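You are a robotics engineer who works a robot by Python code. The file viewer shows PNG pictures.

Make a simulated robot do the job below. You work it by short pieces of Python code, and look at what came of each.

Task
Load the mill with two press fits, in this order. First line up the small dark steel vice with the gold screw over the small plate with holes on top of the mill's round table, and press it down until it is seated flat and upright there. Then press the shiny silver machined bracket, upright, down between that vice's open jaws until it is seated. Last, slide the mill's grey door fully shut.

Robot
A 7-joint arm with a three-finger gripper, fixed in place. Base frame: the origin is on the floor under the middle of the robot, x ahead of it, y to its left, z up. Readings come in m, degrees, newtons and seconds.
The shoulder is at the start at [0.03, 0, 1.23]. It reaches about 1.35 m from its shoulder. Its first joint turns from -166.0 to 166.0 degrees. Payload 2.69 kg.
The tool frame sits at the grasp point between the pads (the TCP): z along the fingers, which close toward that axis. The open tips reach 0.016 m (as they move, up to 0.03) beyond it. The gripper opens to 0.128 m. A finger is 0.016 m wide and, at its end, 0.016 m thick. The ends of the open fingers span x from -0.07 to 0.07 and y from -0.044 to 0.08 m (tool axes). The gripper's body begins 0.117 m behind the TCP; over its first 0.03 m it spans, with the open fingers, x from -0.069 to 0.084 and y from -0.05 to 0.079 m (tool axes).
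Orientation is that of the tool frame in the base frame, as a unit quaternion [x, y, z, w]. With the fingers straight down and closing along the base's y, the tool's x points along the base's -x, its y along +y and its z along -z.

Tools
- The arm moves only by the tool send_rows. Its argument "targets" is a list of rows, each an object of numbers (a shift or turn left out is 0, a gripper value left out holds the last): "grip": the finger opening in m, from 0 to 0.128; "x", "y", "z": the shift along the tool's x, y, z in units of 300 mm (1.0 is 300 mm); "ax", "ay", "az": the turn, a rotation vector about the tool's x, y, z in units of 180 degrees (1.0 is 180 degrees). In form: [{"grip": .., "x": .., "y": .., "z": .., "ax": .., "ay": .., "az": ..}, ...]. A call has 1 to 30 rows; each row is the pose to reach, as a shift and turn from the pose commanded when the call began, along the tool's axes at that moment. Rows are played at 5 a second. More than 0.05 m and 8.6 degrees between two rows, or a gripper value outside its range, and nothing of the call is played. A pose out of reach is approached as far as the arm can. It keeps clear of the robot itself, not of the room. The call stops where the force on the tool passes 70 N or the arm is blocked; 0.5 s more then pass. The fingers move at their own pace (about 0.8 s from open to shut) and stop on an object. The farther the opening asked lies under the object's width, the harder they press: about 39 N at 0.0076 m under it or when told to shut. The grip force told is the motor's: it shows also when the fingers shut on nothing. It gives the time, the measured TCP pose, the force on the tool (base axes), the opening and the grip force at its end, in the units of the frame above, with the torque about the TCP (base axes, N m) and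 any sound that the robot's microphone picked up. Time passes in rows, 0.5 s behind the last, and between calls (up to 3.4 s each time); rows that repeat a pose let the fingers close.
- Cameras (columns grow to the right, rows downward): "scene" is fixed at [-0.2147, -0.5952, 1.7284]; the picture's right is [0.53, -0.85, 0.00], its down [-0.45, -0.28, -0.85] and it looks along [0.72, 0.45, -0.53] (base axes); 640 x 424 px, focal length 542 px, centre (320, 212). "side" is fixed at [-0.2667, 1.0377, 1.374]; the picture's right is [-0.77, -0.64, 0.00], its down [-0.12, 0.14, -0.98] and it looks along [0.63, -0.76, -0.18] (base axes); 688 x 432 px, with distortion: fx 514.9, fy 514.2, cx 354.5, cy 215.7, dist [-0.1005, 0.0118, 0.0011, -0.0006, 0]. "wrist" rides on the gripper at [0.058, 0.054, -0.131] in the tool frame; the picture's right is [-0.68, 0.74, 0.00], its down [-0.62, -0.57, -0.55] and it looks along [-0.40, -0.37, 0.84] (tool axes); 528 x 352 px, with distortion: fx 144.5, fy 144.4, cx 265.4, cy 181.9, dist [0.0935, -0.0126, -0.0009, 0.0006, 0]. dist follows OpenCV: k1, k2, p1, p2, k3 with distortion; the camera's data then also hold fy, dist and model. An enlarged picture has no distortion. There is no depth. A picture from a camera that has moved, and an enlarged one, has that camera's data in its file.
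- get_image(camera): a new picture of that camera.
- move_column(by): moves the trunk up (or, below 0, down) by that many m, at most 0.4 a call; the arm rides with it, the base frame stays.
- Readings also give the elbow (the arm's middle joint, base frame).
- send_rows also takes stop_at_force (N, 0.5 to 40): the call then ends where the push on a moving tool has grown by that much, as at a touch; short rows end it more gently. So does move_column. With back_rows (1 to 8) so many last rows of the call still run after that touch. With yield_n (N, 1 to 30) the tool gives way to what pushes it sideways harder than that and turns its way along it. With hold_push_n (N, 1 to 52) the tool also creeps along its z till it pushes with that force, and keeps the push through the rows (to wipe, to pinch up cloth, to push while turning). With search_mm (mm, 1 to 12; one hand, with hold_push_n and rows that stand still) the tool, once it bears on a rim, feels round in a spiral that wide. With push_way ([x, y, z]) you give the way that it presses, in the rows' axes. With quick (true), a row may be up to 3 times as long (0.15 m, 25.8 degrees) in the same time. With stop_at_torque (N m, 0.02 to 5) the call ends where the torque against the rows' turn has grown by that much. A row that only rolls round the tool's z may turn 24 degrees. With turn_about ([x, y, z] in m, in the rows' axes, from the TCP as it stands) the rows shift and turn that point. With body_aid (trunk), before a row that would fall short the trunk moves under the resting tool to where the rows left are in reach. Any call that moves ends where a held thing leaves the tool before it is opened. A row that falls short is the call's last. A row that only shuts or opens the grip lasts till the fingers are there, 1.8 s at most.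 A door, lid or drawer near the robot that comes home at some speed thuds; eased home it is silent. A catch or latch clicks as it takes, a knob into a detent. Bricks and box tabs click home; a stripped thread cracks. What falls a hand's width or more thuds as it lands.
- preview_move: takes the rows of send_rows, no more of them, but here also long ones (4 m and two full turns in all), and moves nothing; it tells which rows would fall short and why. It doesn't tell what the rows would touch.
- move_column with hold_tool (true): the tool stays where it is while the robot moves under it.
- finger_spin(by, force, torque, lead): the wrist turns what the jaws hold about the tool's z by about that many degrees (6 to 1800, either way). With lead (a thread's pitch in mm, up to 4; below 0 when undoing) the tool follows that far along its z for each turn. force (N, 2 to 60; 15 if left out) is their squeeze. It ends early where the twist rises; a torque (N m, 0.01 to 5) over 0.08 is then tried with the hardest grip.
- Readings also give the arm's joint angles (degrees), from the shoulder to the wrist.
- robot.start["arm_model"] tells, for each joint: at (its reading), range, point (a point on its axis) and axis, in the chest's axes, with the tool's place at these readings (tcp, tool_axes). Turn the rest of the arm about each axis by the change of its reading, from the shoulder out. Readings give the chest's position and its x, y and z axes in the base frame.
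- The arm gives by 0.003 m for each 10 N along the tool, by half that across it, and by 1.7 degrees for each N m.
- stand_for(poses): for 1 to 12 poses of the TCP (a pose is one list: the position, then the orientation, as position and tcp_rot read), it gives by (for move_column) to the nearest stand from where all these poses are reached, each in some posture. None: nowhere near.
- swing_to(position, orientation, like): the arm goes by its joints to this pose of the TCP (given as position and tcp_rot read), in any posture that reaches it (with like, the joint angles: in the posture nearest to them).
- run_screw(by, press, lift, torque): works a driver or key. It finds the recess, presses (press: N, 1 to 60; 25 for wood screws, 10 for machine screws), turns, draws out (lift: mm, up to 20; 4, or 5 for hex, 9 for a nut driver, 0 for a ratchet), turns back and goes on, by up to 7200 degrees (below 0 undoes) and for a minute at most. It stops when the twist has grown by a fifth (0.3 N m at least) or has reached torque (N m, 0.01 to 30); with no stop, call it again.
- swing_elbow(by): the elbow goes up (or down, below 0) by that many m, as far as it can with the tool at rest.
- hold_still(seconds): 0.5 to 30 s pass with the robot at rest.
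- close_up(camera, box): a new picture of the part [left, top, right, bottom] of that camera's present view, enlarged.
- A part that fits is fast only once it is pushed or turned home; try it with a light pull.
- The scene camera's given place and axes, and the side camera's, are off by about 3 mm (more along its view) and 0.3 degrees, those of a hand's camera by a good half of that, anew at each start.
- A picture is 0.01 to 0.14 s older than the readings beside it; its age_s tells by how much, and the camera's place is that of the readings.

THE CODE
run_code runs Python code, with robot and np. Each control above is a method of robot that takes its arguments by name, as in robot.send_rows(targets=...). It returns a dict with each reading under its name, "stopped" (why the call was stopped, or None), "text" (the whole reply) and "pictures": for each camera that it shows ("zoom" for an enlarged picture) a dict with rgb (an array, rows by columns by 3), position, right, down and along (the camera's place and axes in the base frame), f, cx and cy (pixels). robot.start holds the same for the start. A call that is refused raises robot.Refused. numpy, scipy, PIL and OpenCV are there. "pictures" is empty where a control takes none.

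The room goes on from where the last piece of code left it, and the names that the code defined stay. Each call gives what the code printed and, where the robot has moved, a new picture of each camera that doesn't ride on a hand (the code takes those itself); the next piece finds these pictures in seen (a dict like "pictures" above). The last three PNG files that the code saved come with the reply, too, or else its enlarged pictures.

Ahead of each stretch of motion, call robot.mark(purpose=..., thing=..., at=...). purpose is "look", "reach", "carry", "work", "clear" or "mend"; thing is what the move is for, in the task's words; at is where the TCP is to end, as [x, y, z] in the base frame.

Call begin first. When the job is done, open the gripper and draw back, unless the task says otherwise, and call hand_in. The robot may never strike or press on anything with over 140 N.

Request:
begin()

```text
The code runs in /workdir/runs/start0.
clock: 0.0
position: [0.6924, 0.195, 1.4002]
tcp_rot: [0.0, 1.0, 0.0, 0.0]
wrist_force: [0.0, 0.2, 0.4]
torque: [-0.03, 0.0, -0.01]
finger_gap: 0.1281
gripper_force: 0.1
joint angles: [-16.5, 8.9, 12.0, 81.3, 0.0, 77.8, 16.6]
elbow: [0.2057, 0.0509, 1.7448]
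trunk travel left (down, up): [-0.177, 0.173]
chest position: [-0.0, -0.0006, 1.2303]
chest axes: [[1.0, 0.0, -0.0001], [0.0, 1.0, -0.0001], [0.0001, 0.0001, 1.0]]
at 0 s; pictures: scene, side
```

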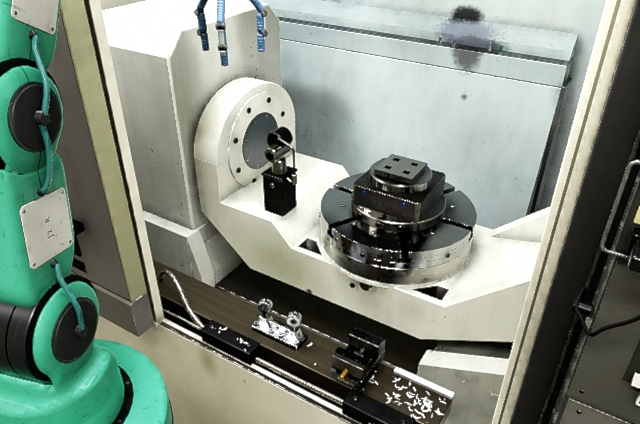

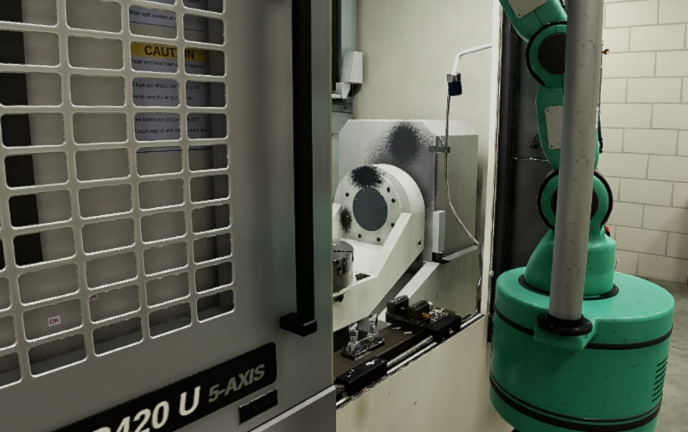

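```python
from PIL import Image
import json
print({k:(v if k!='pictures' else list(v)) for k,v in robot.start.items()})
def save(p,n): Image.fromarray(np.asarray(p['rgb']).astype('uint8')).save(n)
r=robot.get_image(camera='wrist'); w0=r['pictures']['wrist']; save(w0,'w0.png')
print({k:v for k,v in w0.items() if k!='rgb'})
z1=robot.close_up(camera='scene',box=[300,310,420,400])['pictures']['zoom']; save(z1,'z1.png')
z2=robot.close_up(camera='scene',box=[340,140,460,220])['pictures']['zoom']; save(z2,'z2.png')
print({k:(v if k!='rgb' else v.shape) for k,v in z1.items()})
```

```text
{'stopped': None, 'text': 'clock: 0.0\nposition: [0.6924, 0.195, 1.4002]\ntcp_rot: [0.0, 1.0, 0.0, 0.0]\nwrist_force: [0.0, 0.2, 0.4]\ntorque: [-0.03, 0.0, -0.01]\nfinger_gap: 0.1281\ngripper_force: 0.1\njoint angles: [-16.5, 8.9, 12.0, 81.3, 0.0, 77.8, 16.6]\nelbow: [0.2057, 0.0509, 1.7448]\ntrunk travel left (down, up): [-0.177, 0.173]\nchest position: [-0.0, -0.0006, 1.2303]\nchest axes: [[1.0, 0.0, -0.0001], [0.0, 1.0, -0.0001], [0.0001, 0.0001, 1.0]]', 'clock': 0.0, 'position': [0.6924, 0.195, 1.4002], 'tcp_rot': [0.0, 1.0, 0.0, 0.0], 'wrist_force': [0.0, 0.2, 0.4], 'torque': [-0.03, 0.0, -0.01], 'finger_gap': 0.1281, 'gripper_force': 0.1, 'joint angles': [-16.5, 8.9, 12.0, 81.3, 0.0, 77.8, 16.6], 'elbow': [0.2057, 0.0509, 1.7448], 'trunk travel left (down, up)': [-0.177, 0.173], 'chest position': [-0.0, -0.0006, 1.2303], 'chest axes': [[1.0, 0.0, -0.0001], [0.0, 1.0, -0.0001], [0.0001, 0.0001, 1.0]], 'pictures': ['scene', 'wrist', 'side'], 'arm_model': {'at': [-16.54, 8.93, 12.04, 81.27, -0.01, 77.76, 16.55], 'range': [[-164.0, 164.0], [-84.0, 118.0], [-26.0, 95.0], [2.0, 147.0], [-164.0, 164.0], [-115.0, 115.0], [-172.0, 172.0]], 'point': [[0.0299, -0.0001, -0.1777], [0.0299, -0.0001, 0.0003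], [0.0709, 0.0121, 0.2725], [0.2057, 0.0521, 0.5138], [0.3674, 0.1001, 0.5233], [0.6915, 0.1964, 0.4499], [0.6915, 0.1964, 0.3799]], 'axis': [[0.0001, 0.0001, -1.0], [-0.2847, 0.9586, 0.0], [-0.2847, 0.9586, 0.0], [-0.2847, 0.9586, 0.0], [0.9368, 0.2782, -0.2119], [-0.2847, 0.9586, -0.0001], [0.0001, -0.0001, -1.0]], 'slides': [False, False, False, False, False, False, False], 'tcp': [0.6916, 0.1964, 0.1699], 'tool_axes': [[-1.0, 0.0002, -0.0001], [0.0002, 1.0, -0.0001], [0.0001, -0.0001, -1.0]]}}
{'position': array([0.6335, 0.2501, 1.5291]), 'right': array([0.6777, 0.7353, 0.001 ]), 'down': array([ 0.6142, -0.5668,  0.5491]), 'along': array([ 0.4043, -0.3715, -0.8358]), 'f': 144.5, 'cx': 265.4, 'cy': 181.9, 'fy': 144.4, 'dist': array([ 0.0935, -0.0126, -0.0009,  0.0006,  0.    ]), 'model': 'radial', 'age_s': 0.065}
{'position': array([-0.2147, -0.5952,  1.7284]), 'right': array([ 0.5282, -0.8491,  0.    ]), 'down': array([-0.4534, -0.2821, -0.8455]), 'along': array([ 0.7179,  0.4466, -0.534 ]), 'f': 2554.9, 'cx': 131.6, 'cy': -461.7, 'age_s': 0.069, 'rgb': (424, 640, 3)}
at 0 s; pictures: w0.png, z1.png, z2.png
```

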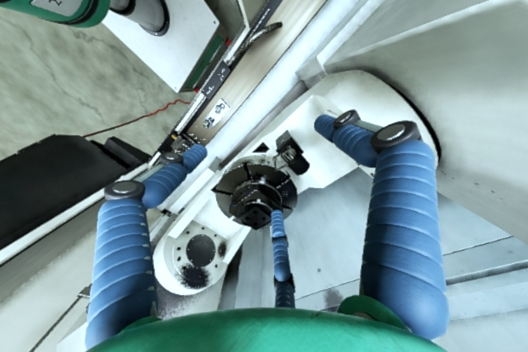

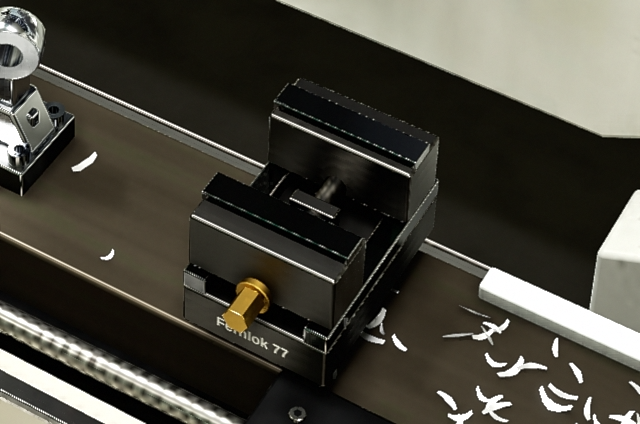

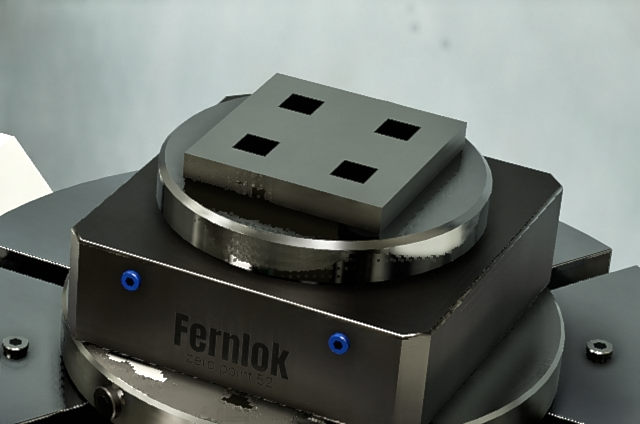

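```python
z3=robot.close_up(camera='scene',box=[230,285,337,356])['pictures']['zoom']; save(z3,'z3.png')
z4=robot.close_up(camera='side',box=[335,285,455,365])['pictures']['zoom']; save(z4,'z4.png')
z5=robot.close_up(camera='wrist',box=[150,85,250,165])['pictures']['zoom']; save(z5,'z5.png')
for z in (z3,z4,z5): print({k:(v if k!='rgb' else v.shape) for k,v in z.items()})
```

```text
{'position': array([-0.2147, -0.5952,  1.7284]), 'right': array([ 0.5282, -0.8491,  0.    ]), 'down': array([-0.4534, -0.2821, -0.8455]), 'along': array([ 0.7179,  0.4466, -0.534 ]), 'f': 3238.6, 'cx': 538.0, 'cy': -435.9, 'age_s': 0.069, 'rgb': (424, 640, 3)}
{'position': array([-0.2667,  1.0377,  1.374 ]), 'right': array([-0.7698, -0.6382,  0.    ]), 'down': array([-0.1159,  0.1398, -0.9834]), 'along': array([ 0.6276, -0.757 , -0.1816]), 'f': 2727.9, 'cx': 126.4, 'cy': -368.2, 'age_s': 0.089, 'rgb': (433, 688, 3)}
{'position': array([0.6335, 0.2501, 1.5291]), 'right': array([0.6777, 0.7353, 0.001 ]), 'down': array([ 0.6142, -0.5668,  0.5491]), 'along': array([ 0.4043, -0.3715, -0.8358]), 'f': 662.3, 'cx': 549.9, 'cy': 427.5, 'age_s': 0.065, 'rgb': (354, 528, 3)}
at 0 s; pictures: z3.png, z4.png, z5.png
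```

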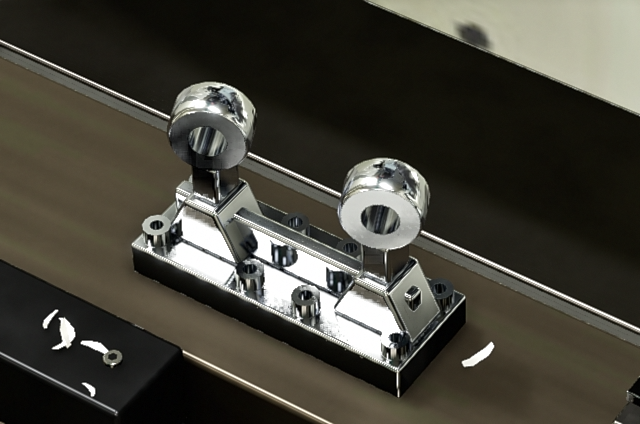

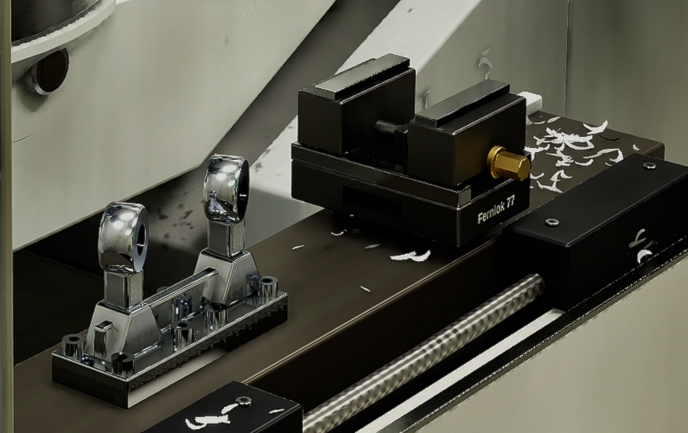

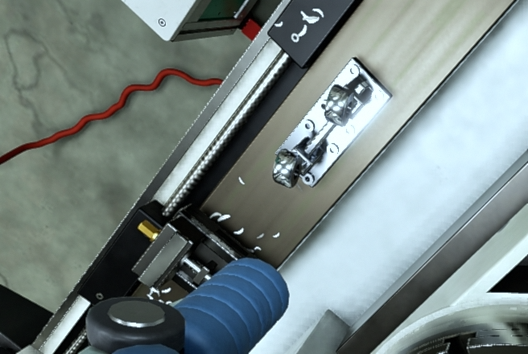

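```python
import cv2
from scipy.spatial.transform import Rotation as Rot
from scipy.optimize import least_squares
def camR(p): return np.array([p['right'],p['down'],p['along']],float)
def K(p): return np.array([[p['f'],0,p['cx']],[0,p.get('fy',p['f']),p['cy']],[0,0,1.]])
def ray(p,uv):
    if 'dist' in p:
        x=cv2.undistortPoints(np.array([[uv]],float),K(p),np.array(p['dist'],float))[0,0]
    else: x=[(uv[0]-p['cx'])/p['f'],(uv[1]-p['cy'])/p.get('fy',p['f'])]
    d=camR(p).T@np.array([x[0],x[1],1.]); return np.array(p['position'],float),d/np.linalg.norm(d)
def proj(p,X):
    X=np.atleast_2d(np.array(X,float)); c=(X-np.array(p['position']))@camR(p).T
    if 'dist' in p:
        return cv2.projectPoints(c,np.zeros(3),np.zeros(3),K(p),np.array(p['dist'],float))[0][:,0]
    return np.stack([p['f']*c[:,0]/c[:,2]+p['cx'],p.get('fy',p['f'])*c[:,1]/c[:,2]+p['cy']],1)
def tri(*obs):
    A=np.zeros((3,3));b=np.zeros(3)
    rs=[ray(p,uv) for p,uv in obs]
    for o,d in rs:
        M=np.eye(3)-np.outer(d,d);A+=M;b+=M@o
    X=np.linalg.solve(A,b)
    return X,[round(float(np.linalg.norm(np.cross(X-o,d))),4) for o,d in rs]
def onz(p,uv,z):
    o,d=ray(p,uv); return o+d*(z-o[2])/d[2]
def onax(p,uv,ax,v):
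    o,d=ray(p,uv); return o+d*(v-o[ax])/d[ax]
def big(p,n,s=2,gamma=1.0,box=None,grid=True,marks=None,lines=None):
    im=np.asarray(p['rgb']).astype(float)/255
    im=(im**gamma*255).astype('uint8')
    if box is None: box=[0,0,im.shape[1],im.shape[0]]
    im=im[box[1]:box[3],box[0]:box[2]]
    im=cv2.resize(im,None,fx=s,fy=s,interpolation=cv2.INTER_CUBIC)
    T=lambda uv:(int(round(((uv[0]-box[0]+.5)*s-.5)*16)),int(round(((uv[1]-box[1]+.5)*s-.5)*16)))
    if lines is not None:
        for a,b in lines:
            uv=proj(p,[a,b]); cv2.line(im,T(uv[0]),T(uv[1]),(255,0,0),1,cv2.LINE_AA,4)
    if marks is not None:
        for uv in proj(p,marks): cv2.circle(im,T(uv),3*16,(0,255,0),1,cv2.LINE_AA,4)
    Image.fromarray(im).save(n)
def zoom(cam,box): return robot.close_up(camera=cam,box=[int(b) for b in box])['pictures']['zoom']
vs=zoom('scene',[307,322,414,393]); vd=zoom('side',[360,280,475,352])
big(vs,'a.png',2,0.55); big(vd,'b.png',2,0.55)
for z in (vs,vd): print({k:(v if k!='rgb' else v.shape) for k,v in z.items()})
```

```text
{'position': array([-0.2147, -0.5952,  1.7284]), 'right': array([ 0.5282, -0.8491,  0.    ]), 'down': array([-0.4534, -0.2821, -0.8455]), 'along': array([ 0.7179,  0.4466, -0.534 ]), 'f': 3238.6, 'cx': 78.1, 'cy': -656.9, 'age_s': 0.069, 'rgb': (424, 640, 3)}
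{'position': array([-0.2667,  1.0377,  1.374 ]), 'right': array([-0.7698, -0.6382,  0.    ]), 'down': array([-0.1159,  0.1398, -0.9834]), 'along': array([ 0.6276, -0.757 , -0.1816]), 'f': 3031.3, 'cx': -31.6, 'cy': -379.9, 'age_s': 0.089, 'rgb': (433, 688, 3)}
at 0 s; pictures: a.png, b.png
```

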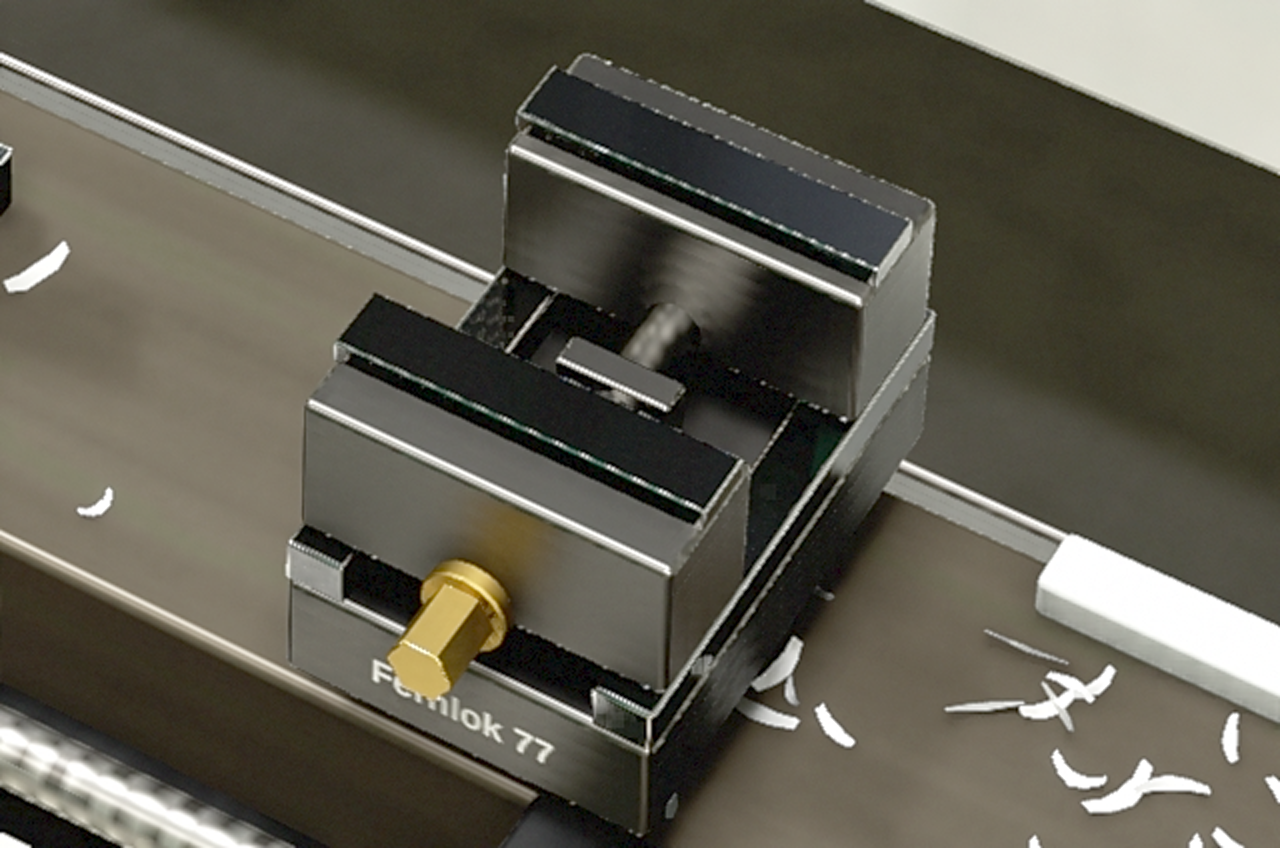

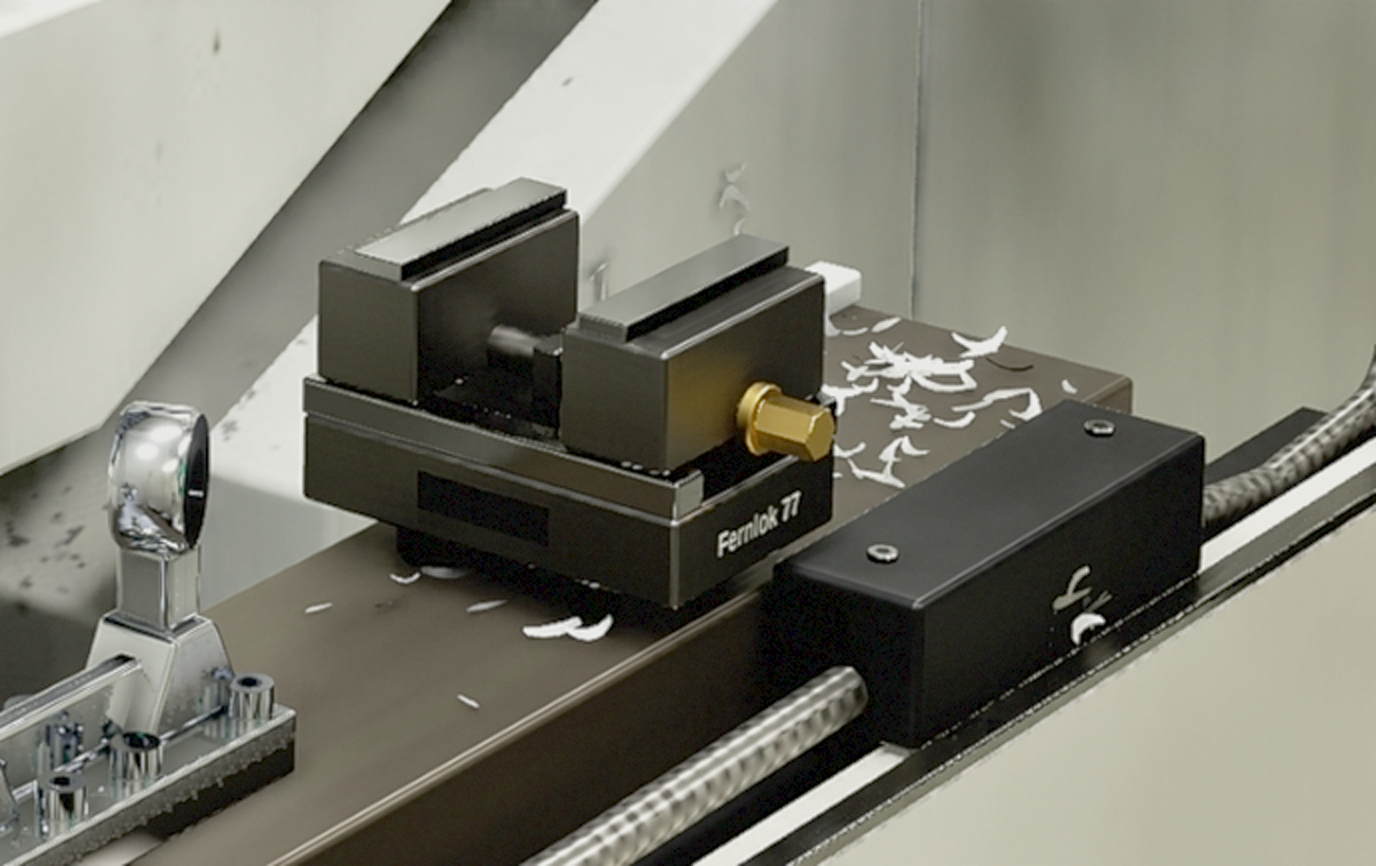

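```python
h=lambda uv,s=2:((uv[0]+.5)/s-.5,(uv[1]+.5)/s-.5)
VP={'n+-':((336,343),(626,325)),'n++':((377,293),(579,313)),'n-+':((741,461),(742,235)),'n--':((702,513),(789,246)),
'f+-':((518,114),(402,265)),'f++':((556,67),(356,253)),'f-+':((912,222),(523,178)),'f--':((876,270),(566,189)),
'b+-':((290,660),(675,607)),'b--':((643,835),(832,522)),'jaw n+-':((307,402),(665,357)),'jaw n--':((671,571),(824,275)),'jaw f+-':((509,147),(416,286)),'jaw f--':((862,301),(579,211)),'screw':((417,670),(820,436))}
for k,(a,b) in VP.items():
    X,e=tri((vs,h(a)),(vd,h(b)));print(k,X.round(4),e)
bs=zoom('scene',[230,285,337,356]); bd=zoom('side',[315,300,430,372])
big(bs,'a.png',2,0.7); big(bd,'b.png',2,0.55)
ps=zoom('scene',[345,135,452,206]); big(ps,'c.png',2,0.7)
```

```text
n+- [ 0.5187 -0.1775  0.8346] [0.001, 0.001]
n++ [ 0.5331 -0.1778  0.8345] [0.0012, 0.0012]
n-+ [ 0.533  -0.2537  0.8339] [0.0012, 0.0012]
n-- [ 0.5185 -0.2535  0.8342] [0.0011, 0.0011]
f+- [ 0.5871 -0.1775  0.8346] [0.0012, 0.0012]
f++ [ 0.6018 -0.1777  0.8345] [0.0014, 0.0014]
f-+ [ 0.6019 -0.254   0.8341] [0.0013, 0.0013]
f-- [ 0.5876 -0.2536  0.8342] [0.0011, 0.0011]
b+- [ 0.503  -0.1778  0.7644] [0.0013, 0.0013]
b-- [ 0.5033 -0.2528  0.7631] [0.0014, 0.0014]
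jaw n+- [ 0.5076 -0.1779  0.8291] [0.0013, 0.0013]
jaw n-- [ 0.5078 -0.2531  0.8291] [0.0012, 0.0012]
jaw f+- [ 0.583  -0.178   0.8297] [0.0012, 0.0012]
jaw f-- [ 0.5833 -0.2531  0.8293] [0.0013, 0.0013]
screw [ 0.4847 -0.215   0.8027] [0.0011, 0.0011]
at 0 s; pictures: a.png, b.png, c.png
```

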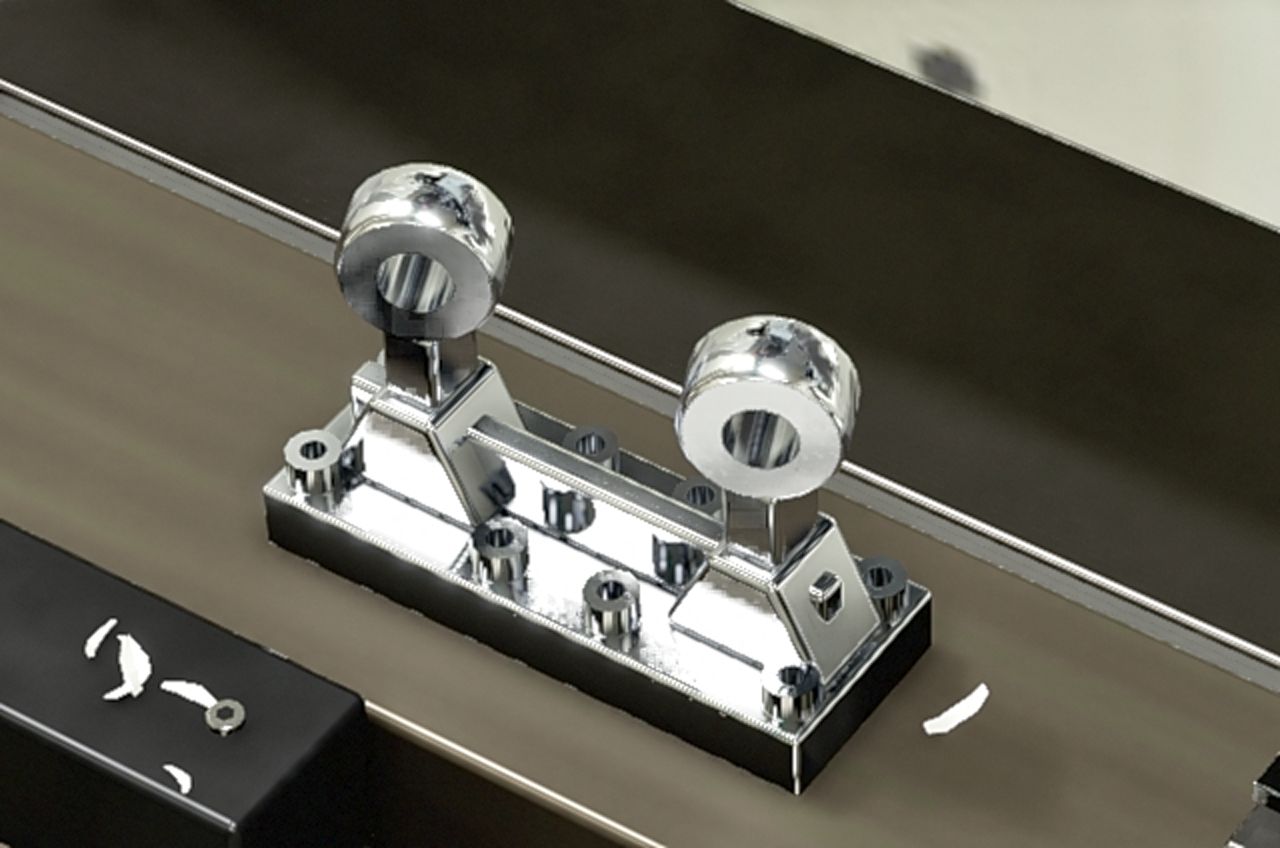

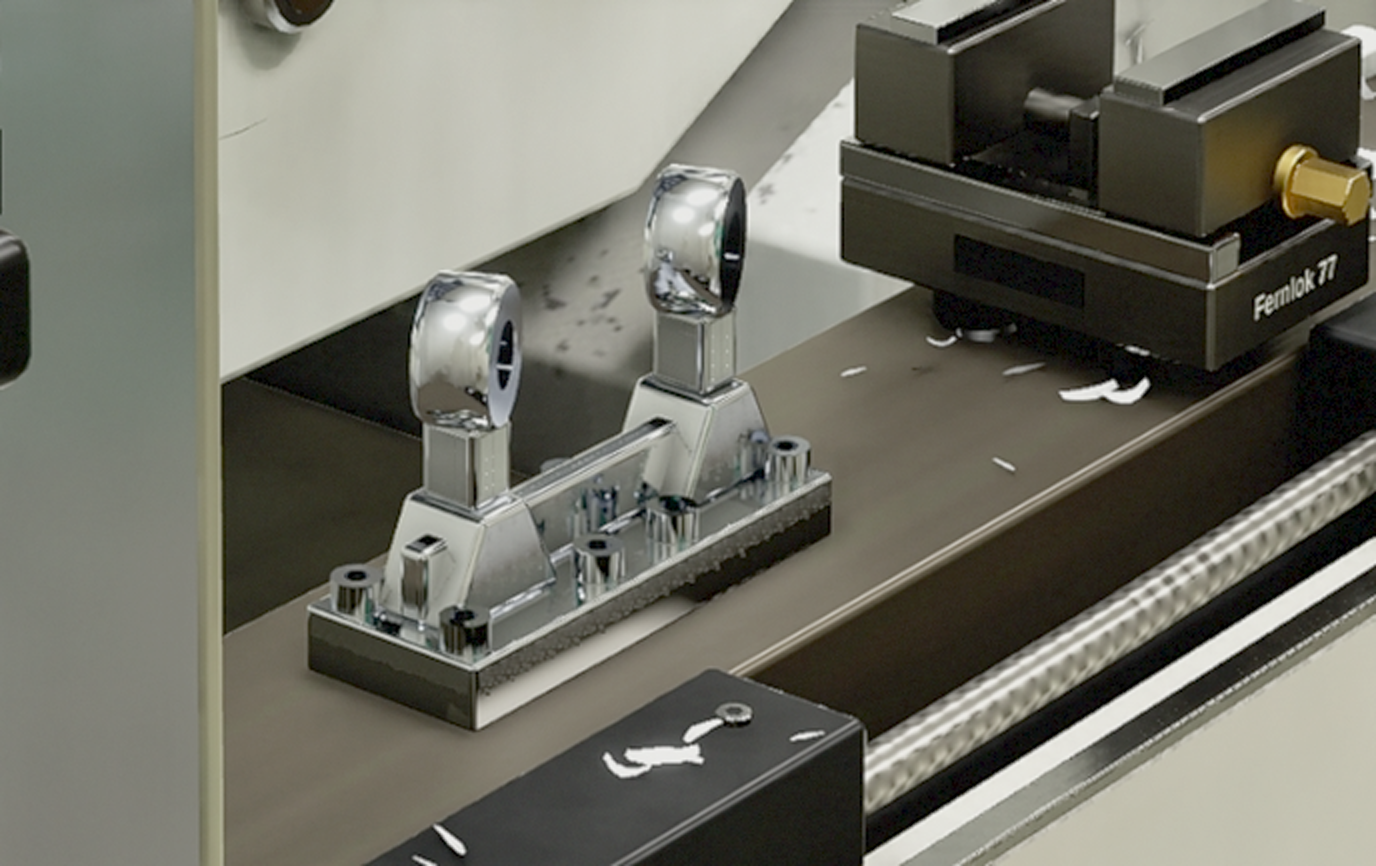

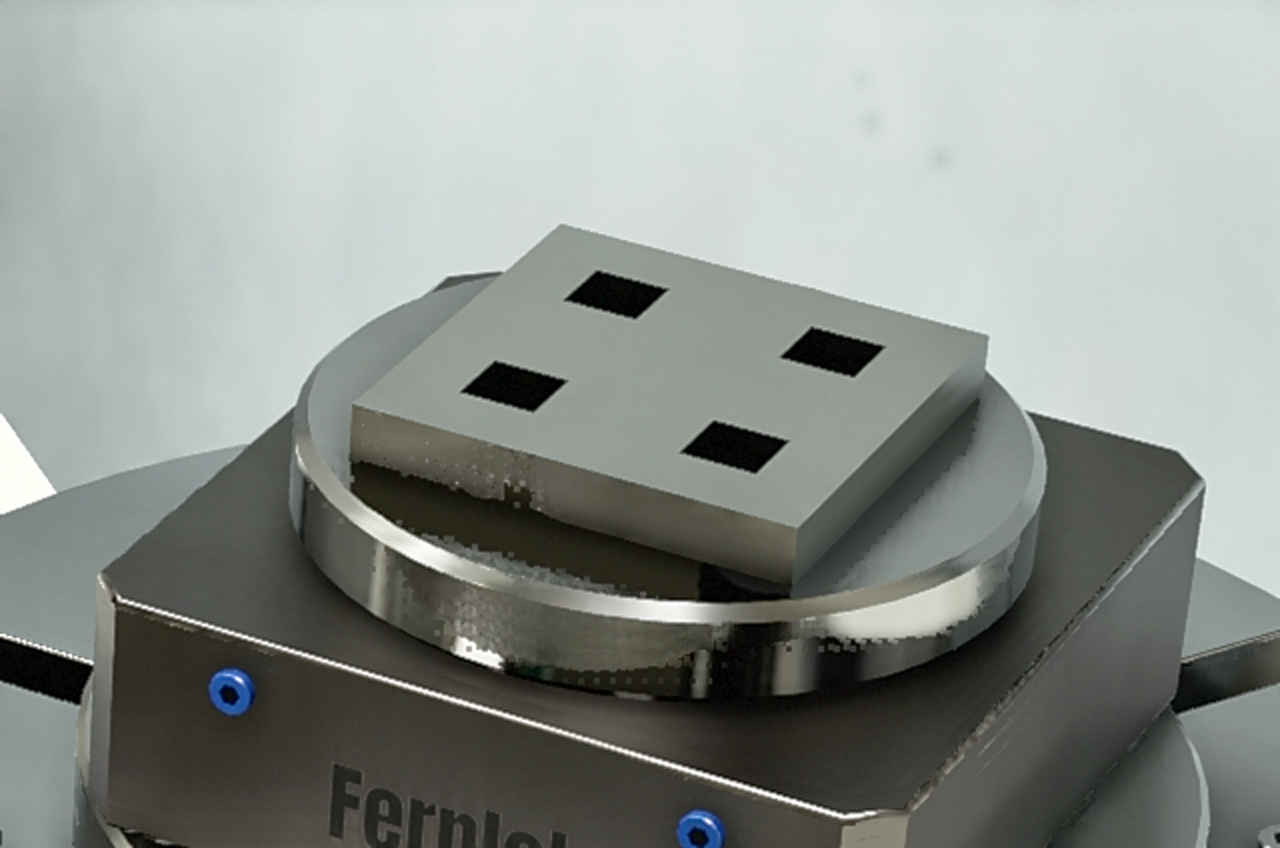

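```python
pw=zoom('wrist',[213,183,301,242]); big(pw,'a.png',2,0.6)
bw=zoom('wrist',[170,88,258,147]); big(bw,'b.png',2,0.8)
BP={'t+-':((264,489),(474,667)),'t--':((797,738),(831,473)),'b--':((797,795),(831,534)),'b+-':((270,543),(474,731)),
'boss+-':((313,450),(465,616)),'boss--':((793,678),(790,446)),'bossm+':((501,539),(599,545)),'bossm-':((611,589),(673,505))}
for k,(a,b) in BP.items():
    X,e=tri((bs,h(a)),(bd,h(b)));print(k,X.round(4),e)
```

```text
t+- [0.5355 0.0711 0.7675] [0.001, 0.001]
t-- [ 0.5358 -0.0624  0.7676] [0.0013, 0.0013]
b-- [ 0.5354 -0.0623  0.7521] [0.0012, 0.0012]
b+- [0.5356 0.0709 0.7521] [0.001, 0.001]
boss+- [0.5439 0.0643 0.7748] [0.0012, 0.0012]
boss-- [ 0.5435 -0.0564  0.7742] [0.0013, 0.0013]
bossm+ [0.544  0.016  0.7745] [0.0012, 0.0012]
bossm- [ 0.544  -0.0116  0.7747] [0.0013, 0.0013]
at 0 s; pictures: a.png, b.png
```

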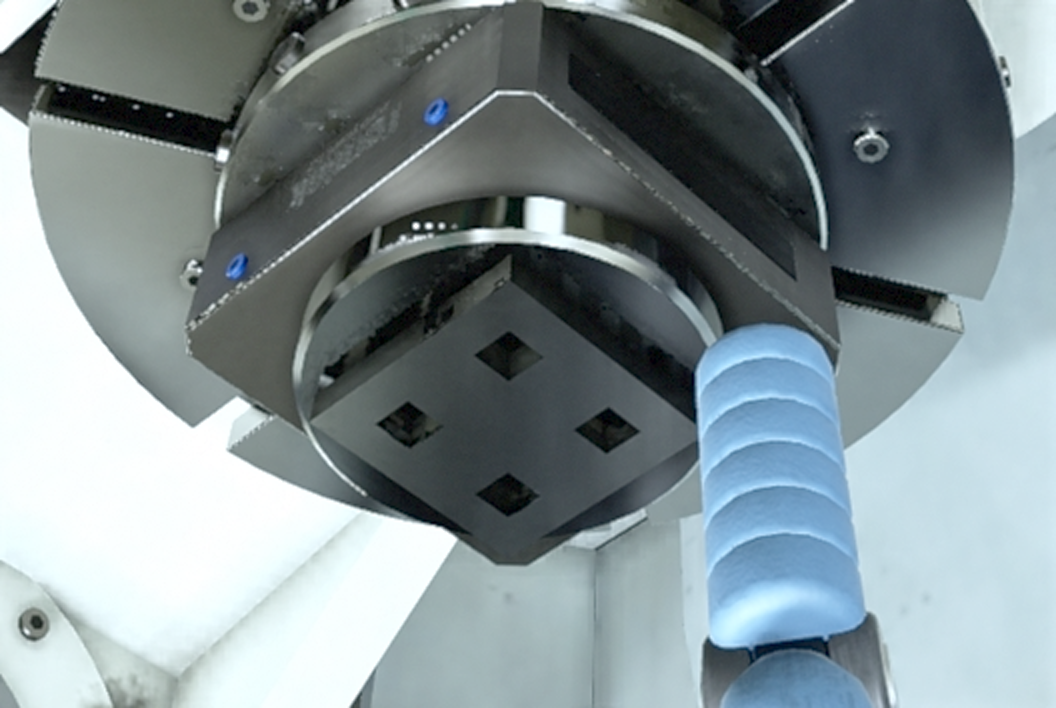

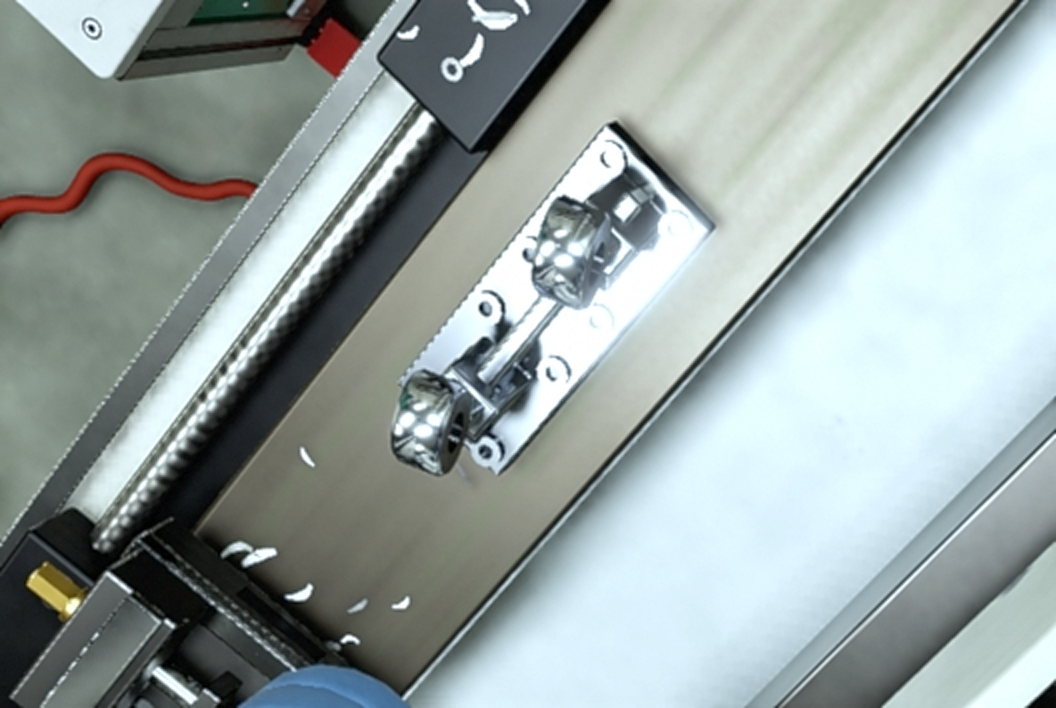

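```python
PP={'++':((616,295),(608,430)),'+-':((833,352),(507,495)),'-+':((514,386),(509,355)),'--':((735,447),(409,424)),'blue+':((229,693),(437,113)),'blue-':((699,835),(237,267)),'c-+':((353,404),(511,279)),'c--':((798,528),(311,420))}
for k,(a,b) in PP.items():
    X,e=tri((ps,h(a)),(pw,h(b)));print(k,X.round(4),e)
for k,w in (('boss+-',(608,156)),('bossm-',(486,308))):
    a,b=BP[k]
    print(k,tri((bs,h(a)),(bd,h(b)),(bw,h(w))))
sc=robot.get_image(camera='scene')['pictures']['scene']; sd=robot.get_image(camera='side')['pictures']['side']
big(sc,'a.png',2,0.7); big(sd,'b.png',2,0.6)
fs=zoom('scene',[175,0,282,71]); big(fs,'c.png',2,1)
```

```text
++ [ 0.9885 -0.0864  1.0787] [0.0012, 0.0012]
+- [ 0.9882 -0.1385  1.0789] [0.0013, 0.0013]
-+ [ 0.9367 -0.0863  1.0787] [0.001, 0.001]
-- [ 0.9369 -0.1382  1.0784] [0.0011, 0.0011]
blue+ [ 0.8668 -0.0573  1.0282] [0.0021, 0.0021]
blue- [ 0.8667 -0.167   1.0279] [0.0018, 0.0018]
c-+ [ 0.9115 -0.0603  1.0783] [0.0011, 0.0011]
c-- [ 0.9115 -0.1638  1.0779] [0.0009, 0.0009]
boss+- (array([0.54556584, 0.06268308, 0.77422143]), [0.0023, 0.0018, 0.0025])
bossm- (array([ 0.54583419, -0.01334124,  0.77425357]), [0.0025, 0.002, 0.0028])
at 0 s; pictures: a.png, b.png, c.png
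```

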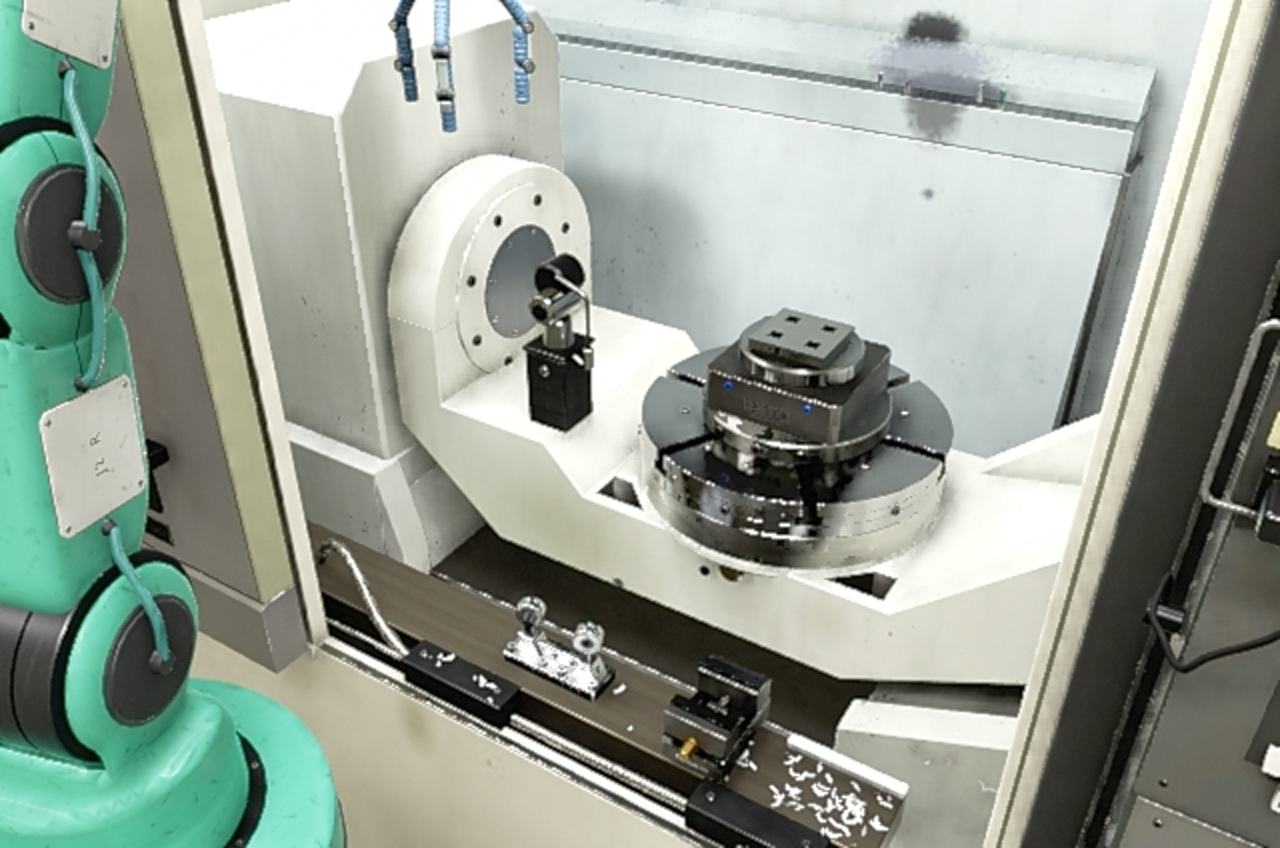

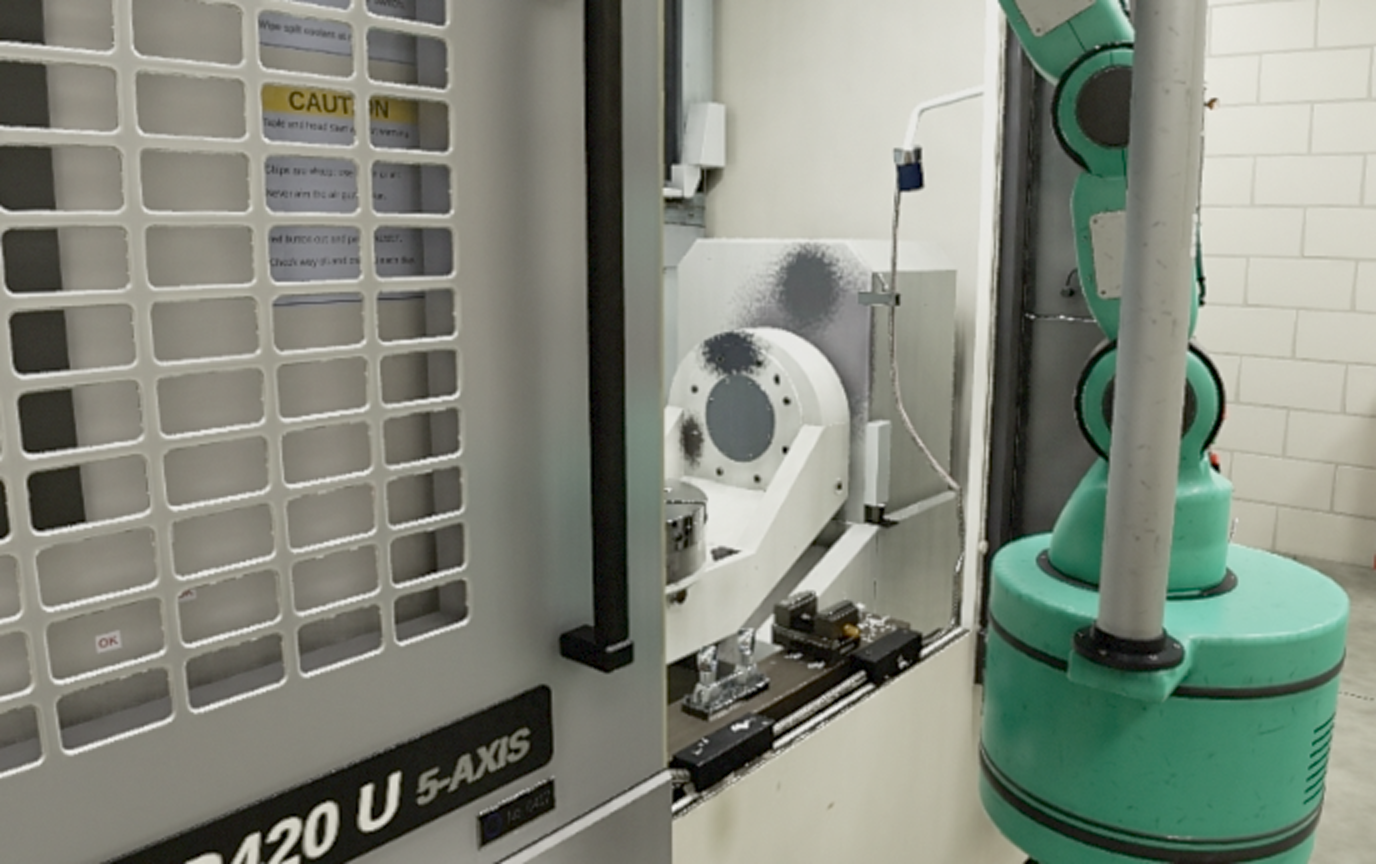

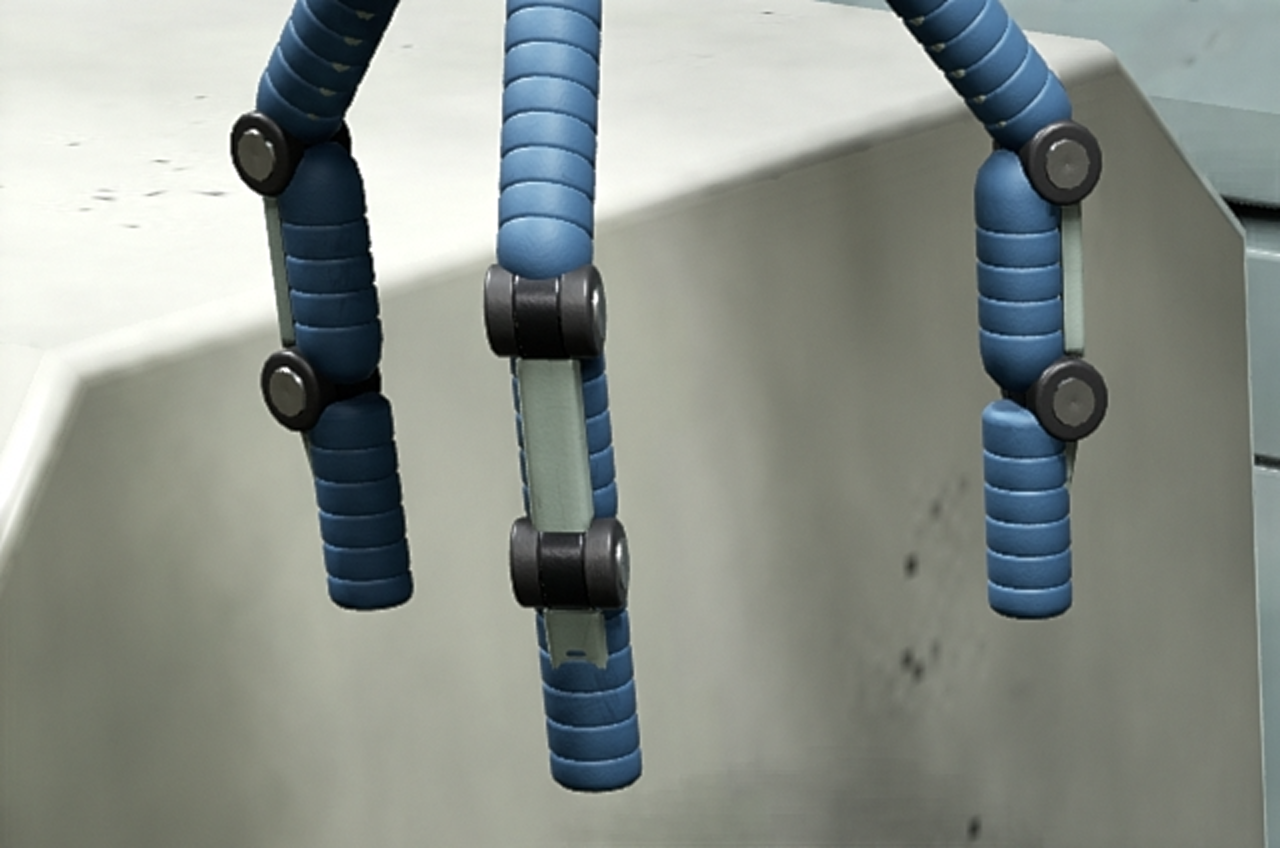

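```python
print('bracket -y+x top',onz(bs,h((931,592)),0.7686), onz(bs,h((797,738)),0.7686), onz(bs,h((264,489)),0.7686))
print('bracket side',onz(bd,h((308,607)),0.7665),onz(bd,h((474,667)),0.7665),onz(bd,h((831,473)),0.7665))
for p,uv in ((bs,(797,738)),(bd,(831,473))):
    o,d=ray(p,h(uv)); X=np.array([0.5358,-0.0624,0.7676]); print(o+d*((X-o)@d))
for n,uv in (('base far top',(304,378)),('base far bot',(305,496)),('base near top',(677,484)),('base near bot',(675,607)),('far jaw out top',(319,261)),('far jaw in top',(416,286)),('near jaw in top',(562,330)),('near jaw out top',(665,357)),('rail bot',(675,522))):
    print(n,onax(vd,h(uv),1,-0.1775).round(4))
for uv in ((353,404),(798,528),(988,336),(561,224),(462,392),(535,412),(567,380),(495,361)):
    print(onz(ps,h(uv),1.0787).round(4))
ks=zoom('scene',[320,353,427,424]); big(ks,'a.png',2,0.5)
ds=zoom('scene',[50,220,180,340]); big(ds,'b.png',2,0.5)
dd=zoom('side',[255,285,370,357]); big(dd,'c.png',2,0.5)
```

```text
bracket -y+x top [ 0.58437665 -0.06309152  0.7686    ] [ 0.53663108 -0.06226373  0.7686    ] [0.53583317 0.07095399 0.7686    ]
bracket side [0.58339271 0.0712375  0.7665    ] [0.53515014 0.07041951 0.7665    ] [ 0.53502591 -0.06291406  0.7665    ]
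[ 0.53674263 -0.0621846   0.76845749]
[ 0.53480469 -0.06261038  0.76666762]
base far top [ 0.6167 -0.1775  0.7958]
base far bot [ 0.6159 -0.1775  0.7635]
base near top [ 0.5019 -0.1775  0.7963]
base near bot [ 0.5016 -0.1775  0.7639]
far jaw out top [ 0.6123 -0.1775  0.8288]
far jaw in top [ 0.5817 -0.1775  0.8292]
near jaw in top [ 0.5369 -0.1775  0.8281]
near jaw out top [ 0.5063 -0.1775  0.8285]
rail bot [ 0.5022 -0.1775  0.7862]
[ 0.909  -0.0607  1.0787]
[ 0.9084 -0.1644  1.0787]
[ 1.011  -0.1643  1.0787]
[ 1.0119 -0.0609  1.0787]
[ 0.9263 -0.0782  1.0787]
[ 0.9263 -0.0956  1.0787]
[ 0.9434 -0.095   1.0787]
[ 0.9432 -0.0778  1.0787]
at 0 s; pictures: a.png, b.png, c.png
```

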